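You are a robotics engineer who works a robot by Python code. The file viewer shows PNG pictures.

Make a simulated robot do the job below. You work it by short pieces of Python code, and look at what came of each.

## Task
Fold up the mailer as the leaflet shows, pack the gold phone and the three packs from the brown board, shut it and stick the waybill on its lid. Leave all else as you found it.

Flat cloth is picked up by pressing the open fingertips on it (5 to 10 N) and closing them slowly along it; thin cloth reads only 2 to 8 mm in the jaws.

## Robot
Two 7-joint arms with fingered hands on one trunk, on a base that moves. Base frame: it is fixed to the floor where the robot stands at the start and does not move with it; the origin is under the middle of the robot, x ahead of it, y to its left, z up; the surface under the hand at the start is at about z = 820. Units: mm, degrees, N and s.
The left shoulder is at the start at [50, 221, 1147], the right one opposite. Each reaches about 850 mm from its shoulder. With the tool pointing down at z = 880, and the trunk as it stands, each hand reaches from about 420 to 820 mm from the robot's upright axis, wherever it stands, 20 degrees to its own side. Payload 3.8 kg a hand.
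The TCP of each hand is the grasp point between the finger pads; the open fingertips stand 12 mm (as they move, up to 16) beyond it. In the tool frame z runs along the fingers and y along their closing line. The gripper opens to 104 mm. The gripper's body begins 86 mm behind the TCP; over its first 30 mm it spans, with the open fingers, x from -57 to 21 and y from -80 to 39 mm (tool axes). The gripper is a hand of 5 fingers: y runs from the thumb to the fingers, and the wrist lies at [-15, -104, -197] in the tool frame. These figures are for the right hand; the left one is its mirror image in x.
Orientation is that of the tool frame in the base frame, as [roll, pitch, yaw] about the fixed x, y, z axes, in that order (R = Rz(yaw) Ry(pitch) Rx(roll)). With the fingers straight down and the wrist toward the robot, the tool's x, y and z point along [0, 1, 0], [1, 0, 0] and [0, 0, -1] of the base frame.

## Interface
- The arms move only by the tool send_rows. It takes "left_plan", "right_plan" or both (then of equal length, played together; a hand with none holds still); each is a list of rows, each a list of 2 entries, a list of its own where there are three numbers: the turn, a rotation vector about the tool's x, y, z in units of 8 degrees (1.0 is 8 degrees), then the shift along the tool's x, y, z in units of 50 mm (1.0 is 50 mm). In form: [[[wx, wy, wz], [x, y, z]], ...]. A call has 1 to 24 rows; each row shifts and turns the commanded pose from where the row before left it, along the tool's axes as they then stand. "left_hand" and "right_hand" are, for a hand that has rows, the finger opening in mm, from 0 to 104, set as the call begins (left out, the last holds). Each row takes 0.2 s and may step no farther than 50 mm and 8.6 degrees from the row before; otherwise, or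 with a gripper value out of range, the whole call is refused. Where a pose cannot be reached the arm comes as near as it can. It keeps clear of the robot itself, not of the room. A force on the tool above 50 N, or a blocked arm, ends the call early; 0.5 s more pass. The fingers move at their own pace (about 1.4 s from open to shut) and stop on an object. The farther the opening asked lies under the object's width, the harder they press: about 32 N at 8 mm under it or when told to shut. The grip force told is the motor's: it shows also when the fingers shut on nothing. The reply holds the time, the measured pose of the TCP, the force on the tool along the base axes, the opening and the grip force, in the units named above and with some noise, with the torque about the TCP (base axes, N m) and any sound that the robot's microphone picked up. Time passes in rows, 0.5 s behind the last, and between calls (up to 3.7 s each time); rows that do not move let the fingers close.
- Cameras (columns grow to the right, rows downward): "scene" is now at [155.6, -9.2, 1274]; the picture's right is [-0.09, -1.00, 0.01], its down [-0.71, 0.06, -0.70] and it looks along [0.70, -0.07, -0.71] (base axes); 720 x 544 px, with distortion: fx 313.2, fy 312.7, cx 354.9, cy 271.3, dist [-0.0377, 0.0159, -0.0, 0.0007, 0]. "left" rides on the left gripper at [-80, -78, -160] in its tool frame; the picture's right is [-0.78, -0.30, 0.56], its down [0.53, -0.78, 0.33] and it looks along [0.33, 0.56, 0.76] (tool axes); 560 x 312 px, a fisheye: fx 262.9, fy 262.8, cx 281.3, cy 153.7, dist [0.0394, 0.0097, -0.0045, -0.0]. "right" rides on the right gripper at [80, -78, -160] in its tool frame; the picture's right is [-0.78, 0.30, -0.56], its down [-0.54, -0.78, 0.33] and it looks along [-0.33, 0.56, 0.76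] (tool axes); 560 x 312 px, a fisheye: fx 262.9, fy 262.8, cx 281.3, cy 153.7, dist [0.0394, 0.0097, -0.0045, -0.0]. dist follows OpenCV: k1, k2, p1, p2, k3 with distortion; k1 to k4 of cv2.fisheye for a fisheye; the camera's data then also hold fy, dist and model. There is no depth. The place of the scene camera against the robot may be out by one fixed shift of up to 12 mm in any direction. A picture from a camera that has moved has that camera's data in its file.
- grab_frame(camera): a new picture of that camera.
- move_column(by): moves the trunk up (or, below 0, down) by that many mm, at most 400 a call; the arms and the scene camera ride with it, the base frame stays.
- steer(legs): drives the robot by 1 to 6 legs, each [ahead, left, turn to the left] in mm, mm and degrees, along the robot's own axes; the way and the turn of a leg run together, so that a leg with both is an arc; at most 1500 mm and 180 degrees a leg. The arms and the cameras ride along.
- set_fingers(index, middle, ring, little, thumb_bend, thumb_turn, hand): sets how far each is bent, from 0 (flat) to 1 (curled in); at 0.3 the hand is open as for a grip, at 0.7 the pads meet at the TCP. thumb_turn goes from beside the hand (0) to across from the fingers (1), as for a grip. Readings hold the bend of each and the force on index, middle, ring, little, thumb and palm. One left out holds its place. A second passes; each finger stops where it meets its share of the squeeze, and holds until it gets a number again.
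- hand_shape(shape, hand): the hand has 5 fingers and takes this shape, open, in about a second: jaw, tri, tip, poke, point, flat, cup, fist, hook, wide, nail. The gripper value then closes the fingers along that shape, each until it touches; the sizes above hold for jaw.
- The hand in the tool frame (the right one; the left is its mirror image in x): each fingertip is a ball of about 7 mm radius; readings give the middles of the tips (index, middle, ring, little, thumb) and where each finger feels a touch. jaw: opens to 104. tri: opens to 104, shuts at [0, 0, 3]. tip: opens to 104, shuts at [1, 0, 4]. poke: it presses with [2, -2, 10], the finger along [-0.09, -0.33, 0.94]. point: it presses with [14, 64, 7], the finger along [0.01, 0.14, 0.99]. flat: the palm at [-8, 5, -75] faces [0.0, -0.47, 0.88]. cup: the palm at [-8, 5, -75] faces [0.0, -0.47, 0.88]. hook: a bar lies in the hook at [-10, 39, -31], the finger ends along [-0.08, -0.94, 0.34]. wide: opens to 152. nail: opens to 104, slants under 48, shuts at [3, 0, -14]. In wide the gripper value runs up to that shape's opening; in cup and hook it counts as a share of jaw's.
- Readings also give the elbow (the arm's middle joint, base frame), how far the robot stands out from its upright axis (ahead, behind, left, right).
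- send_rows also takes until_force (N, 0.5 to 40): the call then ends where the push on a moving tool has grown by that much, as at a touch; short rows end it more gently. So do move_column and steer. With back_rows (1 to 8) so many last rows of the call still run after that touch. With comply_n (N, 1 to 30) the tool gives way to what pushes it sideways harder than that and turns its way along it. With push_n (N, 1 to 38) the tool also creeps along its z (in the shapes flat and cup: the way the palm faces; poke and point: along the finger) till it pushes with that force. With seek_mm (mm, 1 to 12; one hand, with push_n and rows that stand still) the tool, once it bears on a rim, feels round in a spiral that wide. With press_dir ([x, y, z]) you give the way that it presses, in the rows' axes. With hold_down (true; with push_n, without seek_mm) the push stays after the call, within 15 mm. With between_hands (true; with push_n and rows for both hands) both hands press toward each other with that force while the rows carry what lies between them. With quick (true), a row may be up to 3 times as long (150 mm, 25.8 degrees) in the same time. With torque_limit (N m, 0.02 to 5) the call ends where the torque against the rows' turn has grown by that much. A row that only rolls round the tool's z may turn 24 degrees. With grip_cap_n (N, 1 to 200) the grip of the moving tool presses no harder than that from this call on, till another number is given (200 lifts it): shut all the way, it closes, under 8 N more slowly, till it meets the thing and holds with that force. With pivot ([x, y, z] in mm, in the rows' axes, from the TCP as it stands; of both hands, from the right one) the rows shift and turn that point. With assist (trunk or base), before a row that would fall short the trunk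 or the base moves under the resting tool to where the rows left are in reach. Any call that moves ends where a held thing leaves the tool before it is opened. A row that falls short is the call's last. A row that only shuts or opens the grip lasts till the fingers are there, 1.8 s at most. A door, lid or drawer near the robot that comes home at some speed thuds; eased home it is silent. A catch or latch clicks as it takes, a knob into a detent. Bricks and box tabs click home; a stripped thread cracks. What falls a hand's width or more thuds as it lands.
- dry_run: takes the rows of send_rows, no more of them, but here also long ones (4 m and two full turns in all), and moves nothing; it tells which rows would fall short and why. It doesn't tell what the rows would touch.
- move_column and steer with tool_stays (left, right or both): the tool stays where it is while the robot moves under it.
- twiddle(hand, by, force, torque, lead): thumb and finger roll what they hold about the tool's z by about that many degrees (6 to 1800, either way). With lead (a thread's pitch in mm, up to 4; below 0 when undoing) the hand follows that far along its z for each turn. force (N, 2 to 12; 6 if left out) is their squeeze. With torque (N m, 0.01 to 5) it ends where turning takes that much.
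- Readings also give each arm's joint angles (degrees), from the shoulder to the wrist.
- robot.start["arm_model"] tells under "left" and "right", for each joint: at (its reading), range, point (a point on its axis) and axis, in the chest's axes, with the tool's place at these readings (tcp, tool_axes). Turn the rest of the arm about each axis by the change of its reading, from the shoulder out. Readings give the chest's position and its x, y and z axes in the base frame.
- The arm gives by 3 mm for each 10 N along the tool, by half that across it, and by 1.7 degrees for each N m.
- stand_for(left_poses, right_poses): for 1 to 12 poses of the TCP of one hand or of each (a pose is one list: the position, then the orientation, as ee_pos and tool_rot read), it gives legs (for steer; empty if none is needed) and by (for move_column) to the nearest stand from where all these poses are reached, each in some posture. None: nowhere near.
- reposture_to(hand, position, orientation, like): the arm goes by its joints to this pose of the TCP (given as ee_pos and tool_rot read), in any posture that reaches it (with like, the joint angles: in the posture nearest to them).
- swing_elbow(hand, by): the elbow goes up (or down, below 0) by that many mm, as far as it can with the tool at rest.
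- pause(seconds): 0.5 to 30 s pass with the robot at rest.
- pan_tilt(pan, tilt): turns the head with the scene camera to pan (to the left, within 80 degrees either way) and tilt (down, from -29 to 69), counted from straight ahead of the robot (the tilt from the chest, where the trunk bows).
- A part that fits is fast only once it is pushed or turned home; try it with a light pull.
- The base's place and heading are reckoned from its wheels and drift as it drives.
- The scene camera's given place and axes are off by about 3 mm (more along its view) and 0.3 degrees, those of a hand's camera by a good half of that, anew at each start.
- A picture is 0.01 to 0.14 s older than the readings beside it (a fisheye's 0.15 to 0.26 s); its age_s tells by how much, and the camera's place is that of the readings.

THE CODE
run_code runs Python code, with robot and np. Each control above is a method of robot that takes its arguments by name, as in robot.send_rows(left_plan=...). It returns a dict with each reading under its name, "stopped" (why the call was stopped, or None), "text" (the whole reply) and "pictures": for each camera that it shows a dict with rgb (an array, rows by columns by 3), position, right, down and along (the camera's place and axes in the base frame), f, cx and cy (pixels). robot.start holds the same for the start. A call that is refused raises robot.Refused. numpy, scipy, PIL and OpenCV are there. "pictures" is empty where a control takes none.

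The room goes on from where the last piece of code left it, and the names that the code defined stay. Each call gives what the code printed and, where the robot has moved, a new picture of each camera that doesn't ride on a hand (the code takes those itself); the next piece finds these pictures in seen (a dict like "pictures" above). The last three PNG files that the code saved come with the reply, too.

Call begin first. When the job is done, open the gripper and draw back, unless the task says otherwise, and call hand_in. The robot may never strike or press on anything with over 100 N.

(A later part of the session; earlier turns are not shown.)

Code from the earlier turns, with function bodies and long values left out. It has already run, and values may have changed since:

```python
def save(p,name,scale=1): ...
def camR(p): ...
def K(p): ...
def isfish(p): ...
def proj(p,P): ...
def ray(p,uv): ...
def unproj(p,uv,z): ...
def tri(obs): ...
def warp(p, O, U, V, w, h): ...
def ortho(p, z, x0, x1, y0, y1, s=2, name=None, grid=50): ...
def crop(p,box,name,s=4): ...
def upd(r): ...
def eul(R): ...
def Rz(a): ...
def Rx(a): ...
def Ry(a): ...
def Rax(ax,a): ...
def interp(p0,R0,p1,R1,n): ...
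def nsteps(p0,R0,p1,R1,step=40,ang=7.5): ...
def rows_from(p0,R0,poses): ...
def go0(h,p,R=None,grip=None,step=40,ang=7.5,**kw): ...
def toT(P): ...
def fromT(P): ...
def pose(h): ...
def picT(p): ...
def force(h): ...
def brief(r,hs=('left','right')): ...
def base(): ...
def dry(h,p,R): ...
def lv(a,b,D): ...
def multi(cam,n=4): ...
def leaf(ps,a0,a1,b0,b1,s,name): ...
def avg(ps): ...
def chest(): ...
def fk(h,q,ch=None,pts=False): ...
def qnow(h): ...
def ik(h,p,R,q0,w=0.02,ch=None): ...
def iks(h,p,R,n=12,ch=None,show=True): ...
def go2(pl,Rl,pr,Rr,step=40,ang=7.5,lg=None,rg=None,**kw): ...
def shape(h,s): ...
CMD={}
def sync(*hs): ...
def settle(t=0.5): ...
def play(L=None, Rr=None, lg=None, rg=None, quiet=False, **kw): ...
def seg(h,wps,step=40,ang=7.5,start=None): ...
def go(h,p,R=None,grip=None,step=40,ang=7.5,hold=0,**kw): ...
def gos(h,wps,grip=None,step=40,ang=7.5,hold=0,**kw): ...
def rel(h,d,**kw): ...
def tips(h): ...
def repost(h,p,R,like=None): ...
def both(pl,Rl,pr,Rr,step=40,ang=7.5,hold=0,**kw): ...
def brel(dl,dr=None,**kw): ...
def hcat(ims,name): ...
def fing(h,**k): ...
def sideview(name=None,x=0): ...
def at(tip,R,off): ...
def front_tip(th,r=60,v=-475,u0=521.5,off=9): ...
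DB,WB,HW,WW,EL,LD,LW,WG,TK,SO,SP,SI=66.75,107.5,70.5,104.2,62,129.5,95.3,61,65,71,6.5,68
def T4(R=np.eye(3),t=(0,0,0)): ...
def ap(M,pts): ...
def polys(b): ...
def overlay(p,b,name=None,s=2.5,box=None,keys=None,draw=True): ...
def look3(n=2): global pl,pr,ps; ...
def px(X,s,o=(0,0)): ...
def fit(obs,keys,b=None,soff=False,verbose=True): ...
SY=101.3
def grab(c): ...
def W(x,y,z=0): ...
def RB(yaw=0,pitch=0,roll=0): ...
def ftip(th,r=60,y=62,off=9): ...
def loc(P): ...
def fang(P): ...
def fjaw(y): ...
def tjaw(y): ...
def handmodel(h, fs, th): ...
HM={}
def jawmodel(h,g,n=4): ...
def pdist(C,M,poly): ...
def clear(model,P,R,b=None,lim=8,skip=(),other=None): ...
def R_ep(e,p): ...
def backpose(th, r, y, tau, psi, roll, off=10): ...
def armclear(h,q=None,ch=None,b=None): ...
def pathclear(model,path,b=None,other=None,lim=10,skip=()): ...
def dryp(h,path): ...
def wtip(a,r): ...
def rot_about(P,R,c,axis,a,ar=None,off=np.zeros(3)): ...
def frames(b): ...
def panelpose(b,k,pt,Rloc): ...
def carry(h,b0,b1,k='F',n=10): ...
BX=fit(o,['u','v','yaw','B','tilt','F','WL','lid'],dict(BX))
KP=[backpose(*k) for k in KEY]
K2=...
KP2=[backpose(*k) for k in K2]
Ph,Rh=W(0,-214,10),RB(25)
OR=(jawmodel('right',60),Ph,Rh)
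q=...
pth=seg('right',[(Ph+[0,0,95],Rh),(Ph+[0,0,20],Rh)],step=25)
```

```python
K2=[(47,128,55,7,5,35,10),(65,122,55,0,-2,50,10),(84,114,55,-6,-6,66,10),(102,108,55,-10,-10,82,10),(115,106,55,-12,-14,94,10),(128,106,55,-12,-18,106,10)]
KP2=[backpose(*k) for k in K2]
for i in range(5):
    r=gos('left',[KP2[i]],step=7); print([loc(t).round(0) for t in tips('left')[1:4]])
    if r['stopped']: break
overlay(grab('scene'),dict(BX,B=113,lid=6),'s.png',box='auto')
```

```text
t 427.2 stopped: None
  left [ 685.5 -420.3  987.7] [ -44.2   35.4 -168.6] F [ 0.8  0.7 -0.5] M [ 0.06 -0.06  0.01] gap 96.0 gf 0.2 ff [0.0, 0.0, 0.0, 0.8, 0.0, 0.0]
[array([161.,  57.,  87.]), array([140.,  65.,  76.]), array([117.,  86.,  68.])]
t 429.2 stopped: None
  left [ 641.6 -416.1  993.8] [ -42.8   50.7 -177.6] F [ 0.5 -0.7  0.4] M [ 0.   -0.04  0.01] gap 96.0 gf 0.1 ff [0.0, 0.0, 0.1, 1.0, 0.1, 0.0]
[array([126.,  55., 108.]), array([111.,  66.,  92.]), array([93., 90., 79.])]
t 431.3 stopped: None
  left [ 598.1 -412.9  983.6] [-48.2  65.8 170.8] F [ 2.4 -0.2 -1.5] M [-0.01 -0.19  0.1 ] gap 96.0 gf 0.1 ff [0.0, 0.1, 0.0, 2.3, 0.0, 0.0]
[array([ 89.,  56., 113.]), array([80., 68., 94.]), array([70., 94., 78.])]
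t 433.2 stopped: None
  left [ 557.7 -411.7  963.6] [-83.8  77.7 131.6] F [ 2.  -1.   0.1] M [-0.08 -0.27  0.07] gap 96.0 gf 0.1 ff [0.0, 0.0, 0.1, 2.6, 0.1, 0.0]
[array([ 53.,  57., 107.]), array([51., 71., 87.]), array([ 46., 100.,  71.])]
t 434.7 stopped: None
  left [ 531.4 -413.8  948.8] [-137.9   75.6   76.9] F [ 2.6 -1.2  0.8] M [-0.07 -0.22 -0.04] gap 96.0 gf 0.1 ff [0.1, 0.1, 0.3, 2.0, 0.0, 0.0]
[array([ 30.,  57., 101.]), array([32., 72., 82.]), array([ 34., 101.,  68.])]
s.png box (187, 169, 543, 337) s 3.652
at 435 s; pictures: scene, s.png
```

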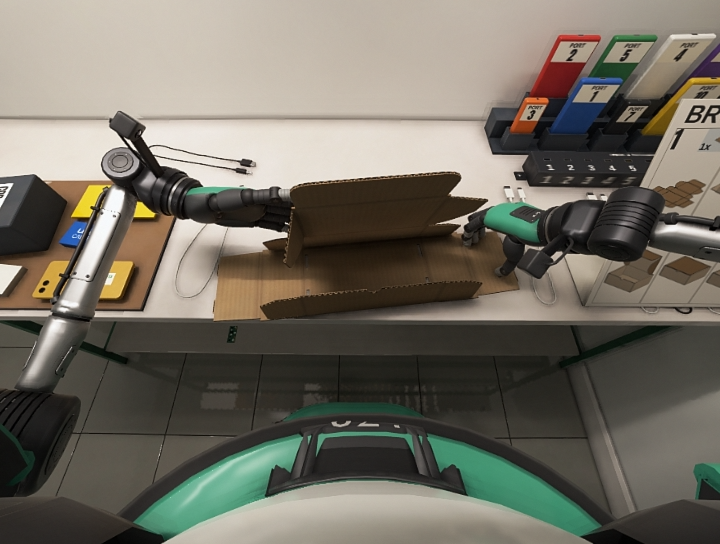

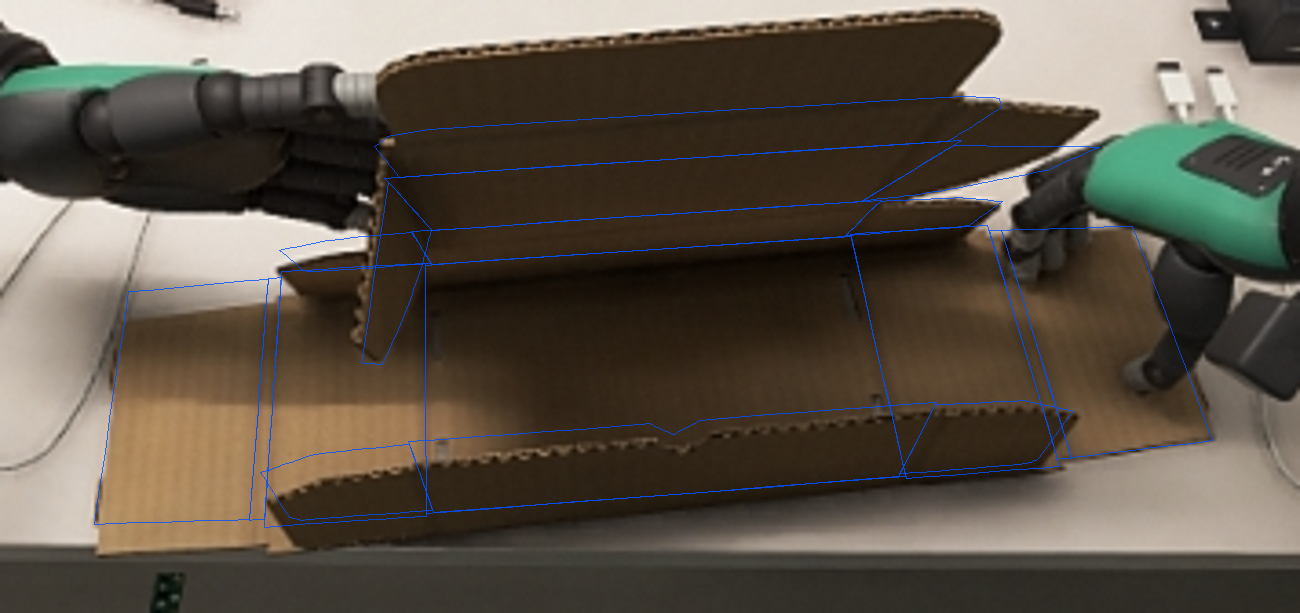

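```python
ps=grab('scene')
o=[(ps,k,l,px(X,3.652,(187,169))) for k,l,X in [('base',(49,SY),(437,312)),('base',(21,SY),(437,360)),('base',(49,-SY),(843,275)),('L3',(-61.3,68),(98,555)),('R3',(-61.3,-68),(1213,438)),('lid',(129.5,95.3),(383,140)),('lid',(129.5,-95.3),(960,94)),('WR',(101,-61),(1098,113)),('BL',(53,62),(277,270)),('BR',(53,-62),(1001,203))]]
BX=fit(o,['u','v','yaw','B','lid'],dict(BX,B=108,lid=5))
sync('right'); r=rel('right',[0,0,0],push_n=37,hold=6,hold_down=True)
print([loc(t).round(0) for t in tips('left')[1:4]])
ax=Rz(BX['yaw'])@np.array([0,-1,0.]); hinge=W(DB,0,0)
LIT_L=np.array([55.8,74.7,-36.2])
for k in range(3):
    P,R=rot_about(*CMD['left'],hinge,ax,5,4.5,LIT_L)
    r=go('left',P+[0,0,-1.5],R,step=3,quiet=True); print([loc(t).round(0) for t in tips('left')[1:4]],force('left'),r['left_finger forces'])
ps=grab('scene'); overlay(ps,dict(BX,B=BX['B']+15),'s.png',box=(187,140,543,337),s=3.652); overlay(grab('right'),dict(BX,B=BX['B']+15),'r.png')
```

```text
{'u': 576.73, 'v': -545.43, 'yaw': 6.81, 'B': 112.14, 'lid': -1.23} rms 0.44 max 1.0 
t 436.3 stopped: None
  right [ 605.5 -751.2  834.7] [179.5   0.1 120.5] F [-1.  -1.3 38.7] M [-0.18  0.5   0.02] gap 58.0 gf 0.4 ff [10.4, 4.2, 0.1, 0.0, 24.1, 0.1]
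[array([ 39.,  56., 101.]), array([41., 72., 82.]), array([ 43., 101.,  67.])]
[array([30., 57., 97.]), array([34., 72., 78.]), array([ 37., 100.,  63.])] [1.22 1.37 1.3 ] [0.0, 0.0, 0.0, 2.2, 0.0, 0.0]
[array([22., 56., 92.]), array([28., 72., 74.]), array([ 32., 100.,  59.])] [0.96 2.44 1.1 ] [0.1, 0.1, 0.0, 1.8, 0.0, 0.1]
[array([16., 56., 86.]), array([20., 72., 68.]), array([ 28., 100.,  54.])] [ 3.04 -0.54  1.  ] [0.1, 0.0, 0.0, 2.7, 0.0, 0.0]
s.png box (187, 140, 543, 337) s 3.652
r.png box (0, 0, 560, 312) s 2.5
at 441 s; pictures: scene, s.png, r.png
```

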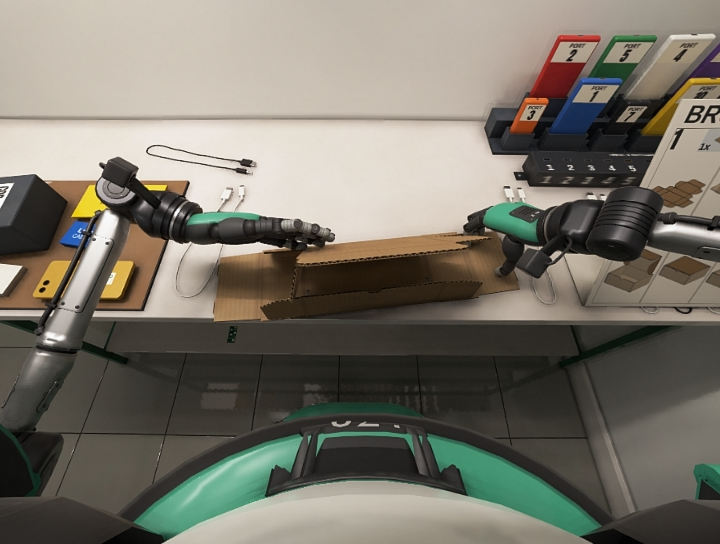

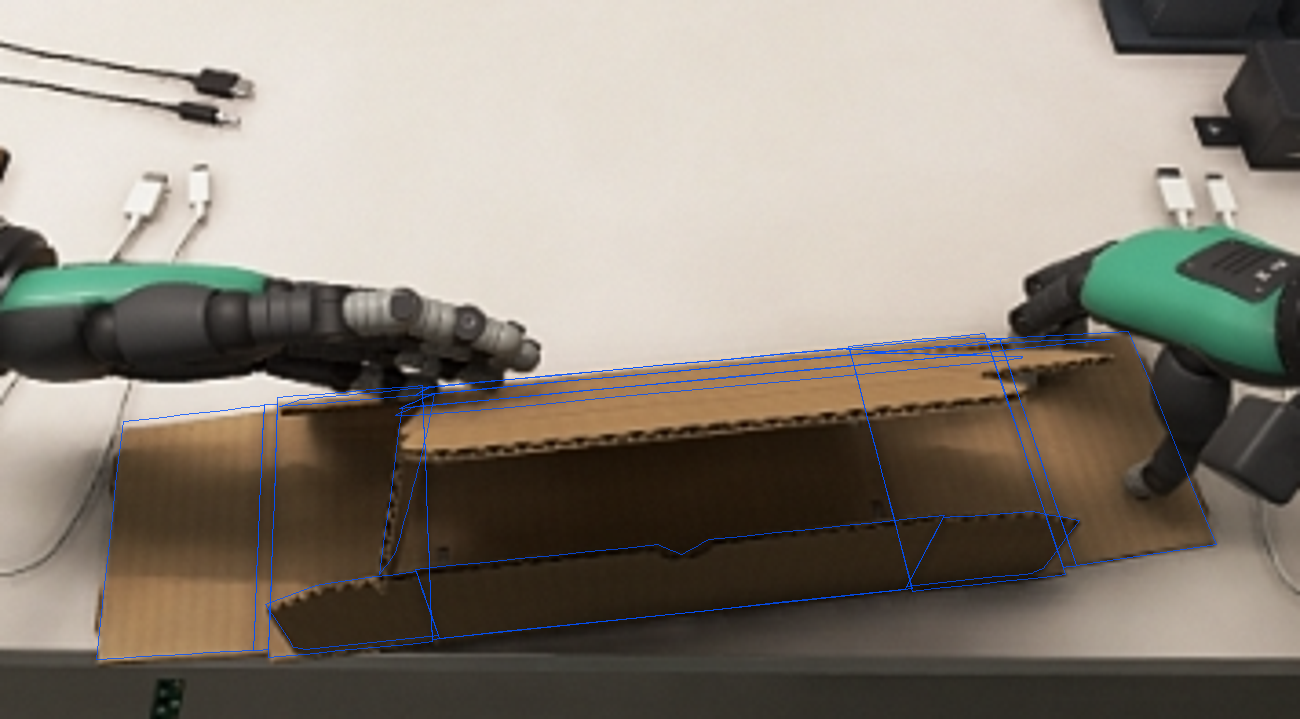

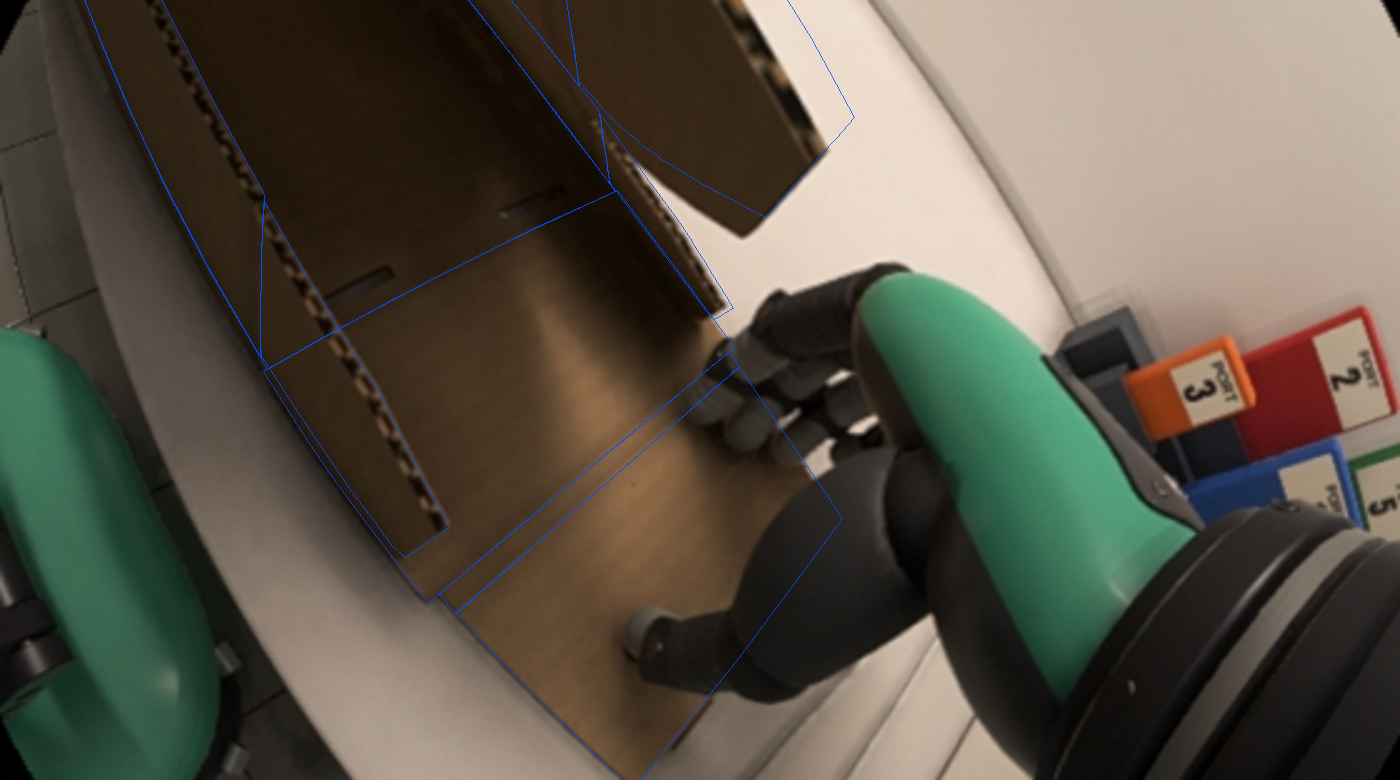

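```python
LP130=CMD['left']
pth=[rot_about(*LP130,hinge,ax,-a,-a*0.9,LIT_L) for a in np.arange(3,52,4)]
pth=[(P+[0,0,3],R) for P,R in pth]
play(L=pth); settle()
ps=grab('scene'); pr=grab('right'); b=dict(BX,B=88,lid=0); overlay(ps,b,'s.png',box='auto'); overlay(pr,b,'r.png')
```

```text
t 444.6 stopped: None
  left [ 613.8 -403.5  978.9] [-51.7  59.8 158.8] F [-0.1 -0.1  0.9] M [-0.03 -0.01  0.02] gap 96.0 gf 0.2 ff [0.0, 0.0, 0.0, 0.0, 0.0, 0.0]
s.png box (188, 67, 544, 344) s 3.61
r.png box (0, 0, 560, 312) s 2.5
at 445 s; pictures: scene, s.png, r.png
```

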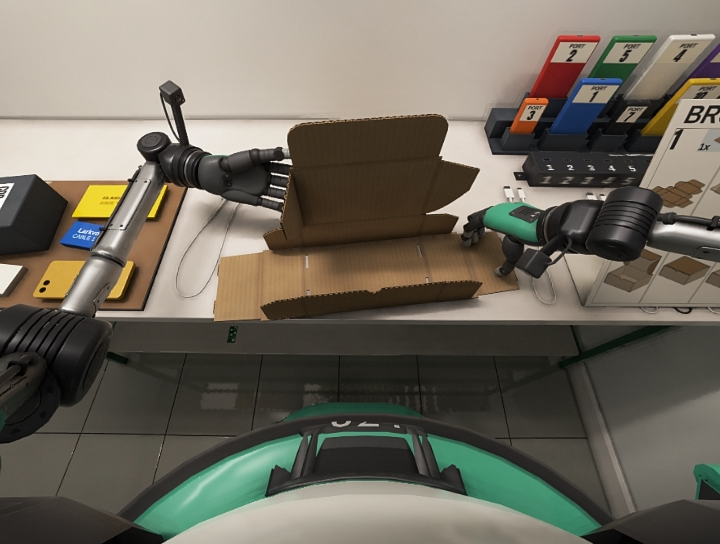

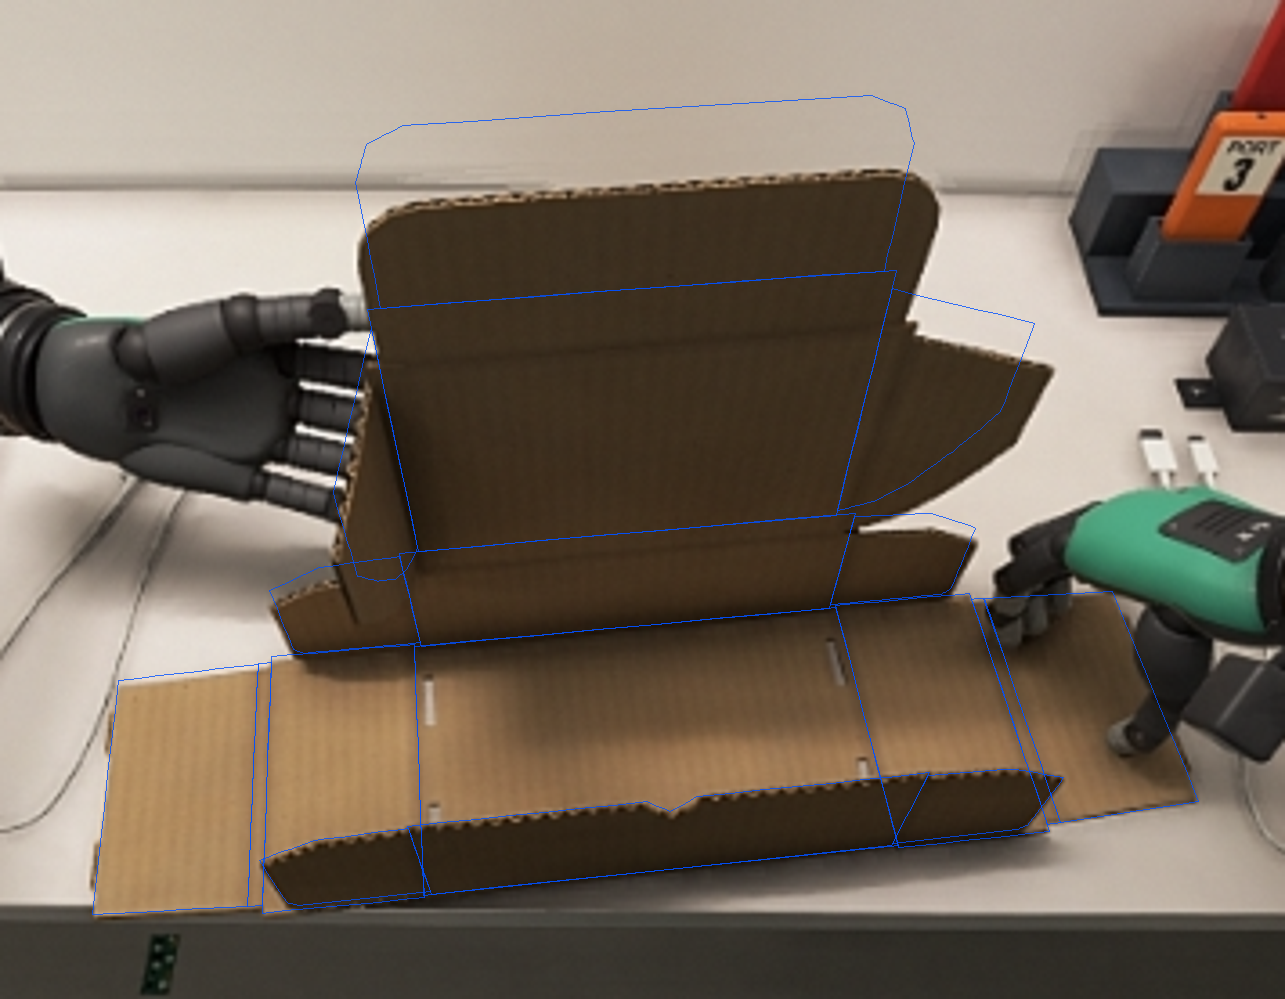

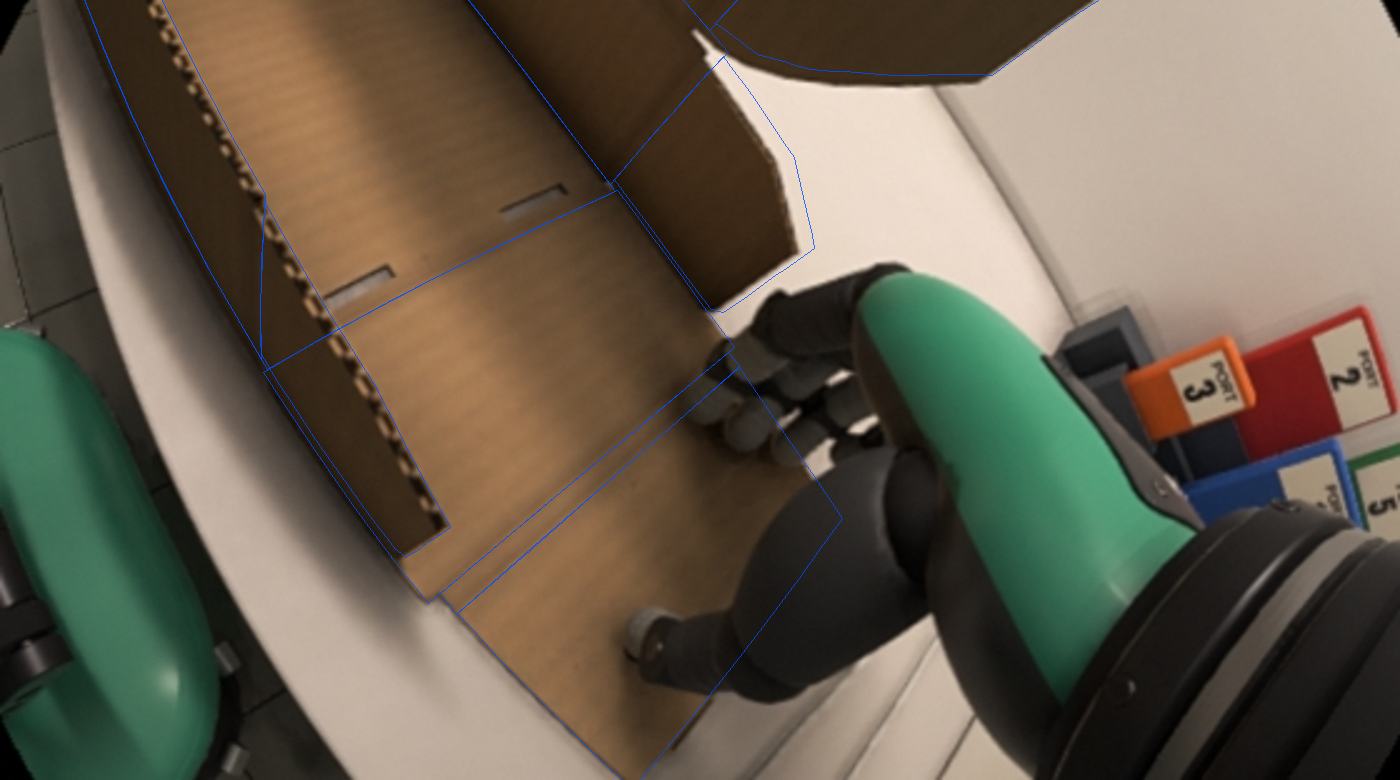

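```python
o=[(ps,k,l,px(X,3.61,(188,67))) for k,l,X in [('base',(49,SY),(429,676)),('base',(21,SY),(431,725)),('base',(49,-SY),(830,638)),('base',(21,-SY),(841,684)),('L3',(-61.3,68),(94,914)),('R3',(-61.3,-68),(1197,801)),('lid',(129.5,95.3),(366,364)),('lid',(129.5,-95.3),(917,322)),('WR',(101,-61),(1053,368)),('WR',(56,-61),(1018,441)),('BL',(53,62),(272,607)),('BR',(53,-62),(977,541)),('FL',(-53,62),(260,862)),('FR',(-53,-62),(1062,777))]]
o+=[(pr,k,l,px(X,2.5)) for k,l,X in [('BR',(53,-62),(798,253)),('FR',(-53,-62),(446,527)),('WR',(56,-61),(982,81)),('base',(49,-SY),(563,189)),('base',(21,-SY),(504,215))]]
BX=fit(o,['u','v','yaw','B','lid','F'],dict(BX,B=95,lid=0))
P,R=CMD['left']
gos('left',[(P+[8,130,10],R),([600,-230,1010],RB(-25,10))],step=30)
shape('left','point'); settle(1); sync('left')
PT_L=np.array([-13.8,63.7,0.]); 
def btip(th,r=61,y=25,side=1):
    t=np.radians(th); return W(DB+r*np.cos(t)-side*7.5*np.sin(t),y,r*np.sin(t)+side*7.5*np.cos(t))
Rb=RB(-15,18); OR=(jawmodel('right',60),*pose('right'))
for th in(100,90,75,55): print(th,clear(HM['left']['point'],*at(btip(th),Rb,PT_L),dict(BX,B=min(th,95)),lim=12,other=OR))
pth=seg('left',[at(W(-40,25,150),Rb,PT_L),at(W(20,25,100),Rb,PT_L),at(btip(103),Rb,PT_L)],step=20)
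print(pathclear(HM['left']['point'],pth,BX,OR),dryp('left',pth),qnow('left'))
```

```text
{'u': 576.05, 'v': -544.84, 'yaw': 6.85, 'B': 95.7, 'lid': -0.37, 'F': 90.57} rms 1.03 max 3.9 
t 449.8 stopped: None
  left [ 598.5 -229.2 1009.4] [169.4  -0.2  72.1] F [-1.4  0.  -0.2] M [-0.02  0.02  0.02] gap 96.0 gf 0.0 ff [0.1, 0.1, 0.1, 0.0, 0.0, 0.0]
left point [0.28, 0.98, 0.96, 0.96, 0.98, 0.58] [[-14.0, 64.1, -1.2], [9.7, -8.1, -54.0], [24.9, -11.5, -56.3], [37.1, -9.2, -61.2], [-18.0, 34.0, -28.1]] None
100 {'F': ('t0', 12), 'B': ('itip', 6), 'lid': ('itip', 10), 'WL': ('palm0', 2)}
90 {'B': ('itip', 1), 'lid': ('i2', 5), 'WL': ('palm0', 2)}
75 {'B': ('itip', 1), 'lid': ('itip', 5), 'WL': ('l0', 11)}
55 {'B': ('itip', 1), 'lid': ('itip', 5)}
{'WL': (10, 'i2', -4), 'F': (22, 't0', 9), 'B': (22, 'itip', 9)} left hand would fall short: row 2, 3, 4, 5, 6, 7, 8, 9, 10, 11, 12, 13, 14, 15, 16 (row 2: joint 4 at its end (1 is at the shoulder); short by 10.0 mm and 1.0 degrees; another posture of the arm reaches the last pose; with assist the robot looks for a place from which the rows are in reach) [ 41.6 115.4 -43.6 139.   78.6 -26.6  28. ]
at 452 s; pictures: scene
```

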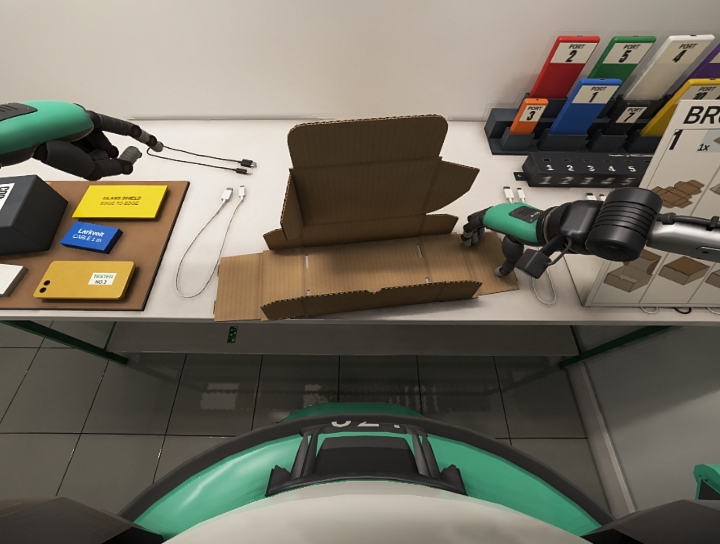

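```python
sync('right'); rel('right',[0,0,120],step=25); settle(); sync()
r=upd(robot.steer(legs=[[-100,0,0]])); brief(r); print(base())
r=upd(robot.move_column(by=50,tool_stays='both')); brief(r); print(chest()); settle(); sync()
print(qnow('left'),qnow('right'))
upd(robot.pan_tilt(pan=0,tilt=48))
Ph,Rh=W(0,-214,10),RB(25)
gos('right',[(Ph+[0,0,95],Rh),(Ph+[0,0,20],Rh)],step=25); print(armclear('right'))
overlay(grab('scene'),BX,'s.png',box='auto'); overlay(grab('right'),BX,'r.png')
```

```text
t 453.7 stopped: None
  right [ 605.  -755.4  934. ] [179.9  -0.1 120.2] F [ 0.1  0.3 -0.5] M [0.01 0.   0.03] gap 58.6 gf 0.0 ff [0.0, 0.0, 0.0, 0.1, 0.0, 0.1]
t 456.0 stopped: None
  left [ 499.8 -230.1 1008.1] [169.6  -0.1  72. ] F [-0.2  0.7  0. ] M [0.02 0.04 0.  ] gap 95.9 gf 0.0 ff [0.0, 0.0, 0.0, 0.0, 0.0, 0.0]
  right [ 503.7 -756.5  933.1] [180.   -0.1 120.1] F [-0.4 -0.4 -0.3] M [ 0.02 -0.    0.02] gap 58.6 gf 0.1 ff [0.0, 0.1, 0.1, 0.0, 0.0, 0.1]
(array([  96.3, -536.2]), 0.2)
t 457.5 stopped: None
  left [ 499.2 -230.1 1008.1] [169.6  -0.1  72. ] F [ 0.6  0.2 -0.8] M [-0.02  0.03 -0.04] gap 95.9 gf 0.1 ff [0.0, 0.0, 0.1, 0.0, 0.1, 0.0]
  right [ 503.3 -756.4  932.9] [179.9  -0.1 120.2] F [1.  0.  0.2] M [0.02 0.02 0.  ] gap 58.6 gf 0.0 ff [0.1, 0.0, 0.1, 0.0, 0.0, 0.0]
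(array([  84.7 , -533.49, 1237.4 ]), array([[ 1.  , -0.  ,  0.06],
       [ 0.  ,  1.  ,  0.  ],
       [-0.06,  0.  ,  1.  ]]))
[ 37.6 107.1 -50.  135.9  62.  -26.3  36.1] [  86.    82.7 -102.5  129.5   59.3  -41.1   28.2]
t 460.9 stopped: None
  right [ 599.9 -757.8  852.8] [-180.    -0.1  122. ] F [ 0.6 -0.5  0. ] M [-0.03 -0.02 -0.02] gap 58.6 gf 0.1 ff [0.0, 0.0, 0.1, 0.0, 0.0, 0.0]
{'leaflet': 87, 'table': 181, 'elbow': [276.0, -1000.0, 1191.0]}
s.png box (210, 144, 516, 357) s 4.248
r.png box (0, 0, 560, 312) s 2.5
at 461 s; pictures: scene, s.png, r.png
```

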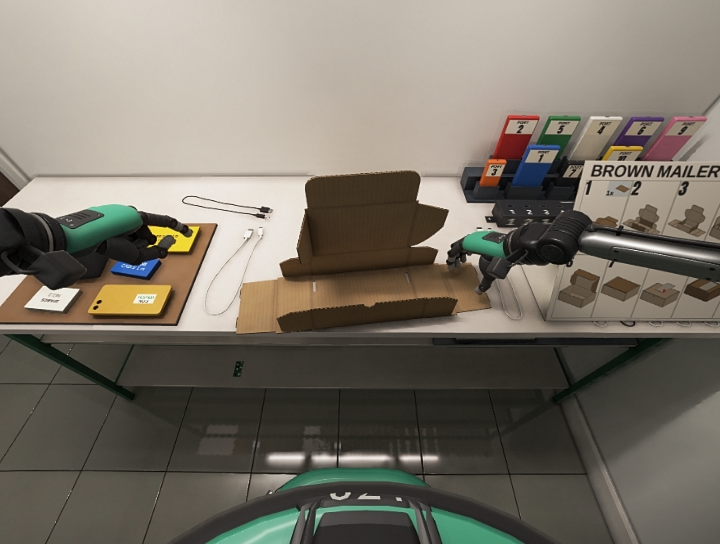

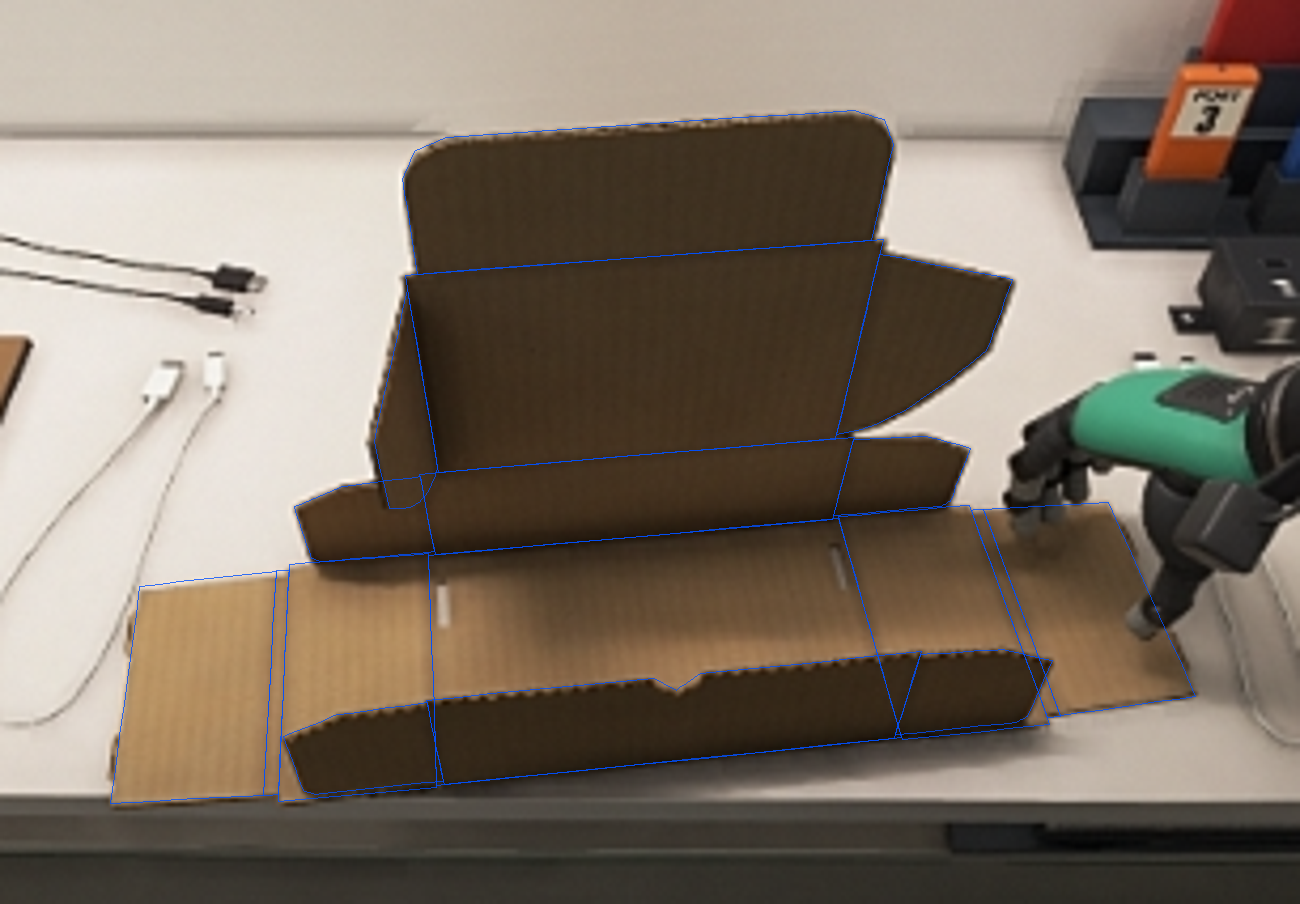

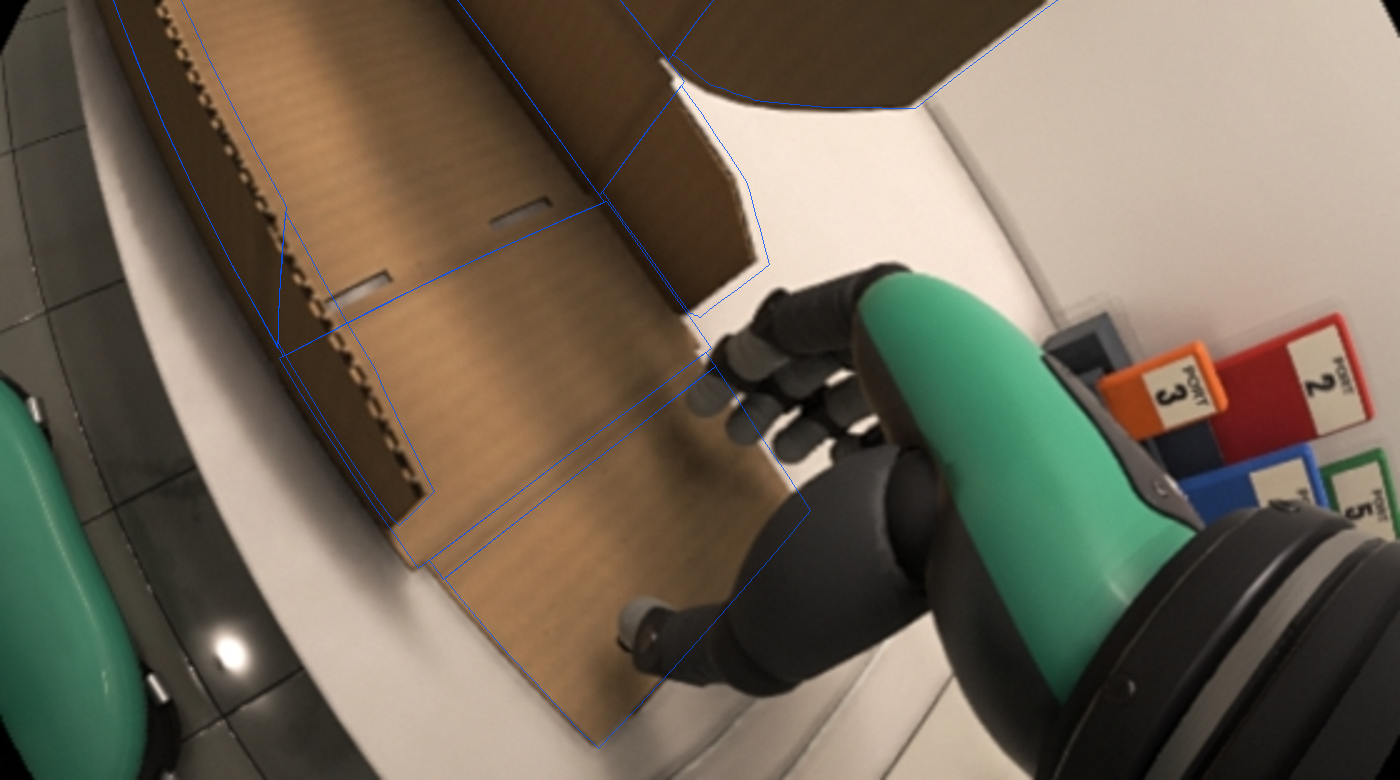

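```python
go('right',Ph+[0,0,5],Rh,step=7,hold=1,quiet=True)
r=rel('right',[0,0,0],push_n=35,hold=8,hold_down=True)
Rb=RB(-12,15); OR=(jawmodel('right',60),*pose('right')); yb=0
pth=seg('left',[at(W(-50,120,170),Rb,PT_L),at(W(-40,yb,150),Rb,PT_L),at(W(25,yb,100),Rb,PT_L),at(btip(104,y=yb),Rb,PT_L)],step=25)
pc=pathclear(HM['left']['point'],pth,BX,OR); dr=dryp('left',pth); print(pc,dr)
if 'every' in dr and all(v[-1]>2 for v in pc.values()):
    play(L=pth)
    for a0,a1 in((104,85),(85,70),(70,55)):
        r=play(L=[at(btip(a,y=yb),Rb,PT_L) for a in np.linspace(a0,a1,5)[1:]],quiet=True); l=loc(tips('left')[0]); print(a1,l,np.degrees(np.arctan2(l[2],l[0]-DB))-7,r['left_finger forces'])
    overlay(grab('right'),dict(BX,B=55),'r.png')
    play(L=[at(btip(a,y=yb),Rb,PT_L) for a in np.linspace(55,104,12)[1:]]); settle()
    overlay(grab('scene'),dict(BX,B=88),'s.png',box='auto'); overlay(grab('right'),dict(BX,B=88),'r2.png')
```

```text
t 464.7 stopped: None
  right [ 602.2 -756.3  834.3] [179.5   0.2 121.9] F [-3.3 -4.7 35.7] M [-0.25  0.46  0.03] gap 60.7 gf 0.0 ff [7.2, 6.0, 0.0, 0.0, 22.1, 0.1]
{'B': (18, 'itip', 10)} left hand would fall short: row 3, 4, 5, 6, 7, 8, 9 (row 3: joint 4 at its end (1 is at the shoulder); short by 15.0 mm and 1.0 degrees; another posture of the arm reaches the last pose; with assist the robot looks for a place from which the rows are in reach)
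at 465 s; pictures: scene
```

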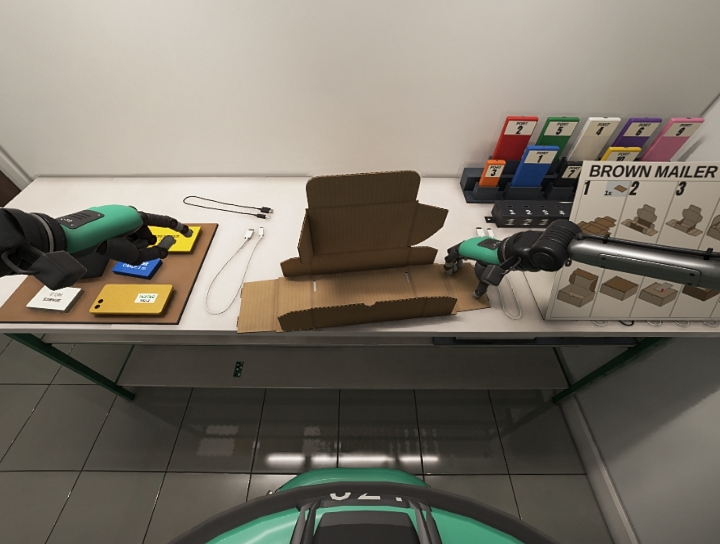

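```python
pth=seg('left',[at(W(10,290,110),Rb,PT_L),at(W(-25,170,100),Rb,PT_L),at(W(-25,yb,100),Rb,PT_L),at(W(25,yb,90),Rb,PT_L),at(btip(104,y=yb),Rb,PT_L)],step=28)
pc=pathclear(HM['left']['point'],pth,BX,OR); dr=dryp('left',pth); print(len(pth),pc,dr)
if 'every' in dr and all(v[-1]>2 for v in pc.values()):
    play(L=pth)
    for a0,a1 in((104,85),(85,70),(70,55)):
        r=play(L=[at(btip(a,y=yb),Rb,PT_L) for a in np.linspace(a0,a1,5)[1:]],quiet=True); l=loc(tips('left')[0]); print(a1,l,np.degrees(np.arctan2(l[2],l[0]-DB))-7,r['left_finger forces'])
    overlay(grab('right'),dict(BX,B=55),'r.png')
    play(L=[at(btip(a,y=yb),Rb,PT_L) for a in np.linspace(55,104,12)[1:]]); settle()
    overlay(grab('scene'),dict(BX,B=88),'s.png',box='auto'); overlay(grab('right'),dict(BX,B=88),'r2.png')
```

```text
20 {'B': (19, 'itip', 10)} every row is in reach
t 469.2 stopped: None
  left [ 558.  -519.7  866. ] [165.   -0.1  85. ] F [ 0.1 -0.5 -0.4] M [0.03 0.   0.01] gap 95.9 gf 0.1 ff [0.0, 0.1, 0.0, 0.0, 0.1, 0.0]
85 [61.14  1.41 62.19] 88.15613296679254 [0.3, 0.0, 0.0, 0.0, 0.0, 0.0]
70 [76.69  3.15 62.31] 73.93308962958595 [1.0, 0.0, 0.0, 0.0, 0.1, 0.0]
55 [92.71  2.75 56.92] 58.48135175547799 [0.8, 0.1, 0.1, 0.0, 0.0, 0.0]
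r.png box (0, 0, 560, 312) s 2.5
t 475.9 stopped: None
  left [ 558.8 -518.5  865.1] [165.  -0.  85.] F [-0.1 -0.4  0.3] M [0.03 0.04 0.02] gap 96.0 gf 0.0 ff [0.0, 0.0, 0.0, 0.0, 0.1, 0.0]
s.png box (211, 131, 516, 356) s 4.262
r2.png box (0, 0, 560, 312) s 2.5
at 476 s; pictures: scene, r.png, s.png, r2.png
```

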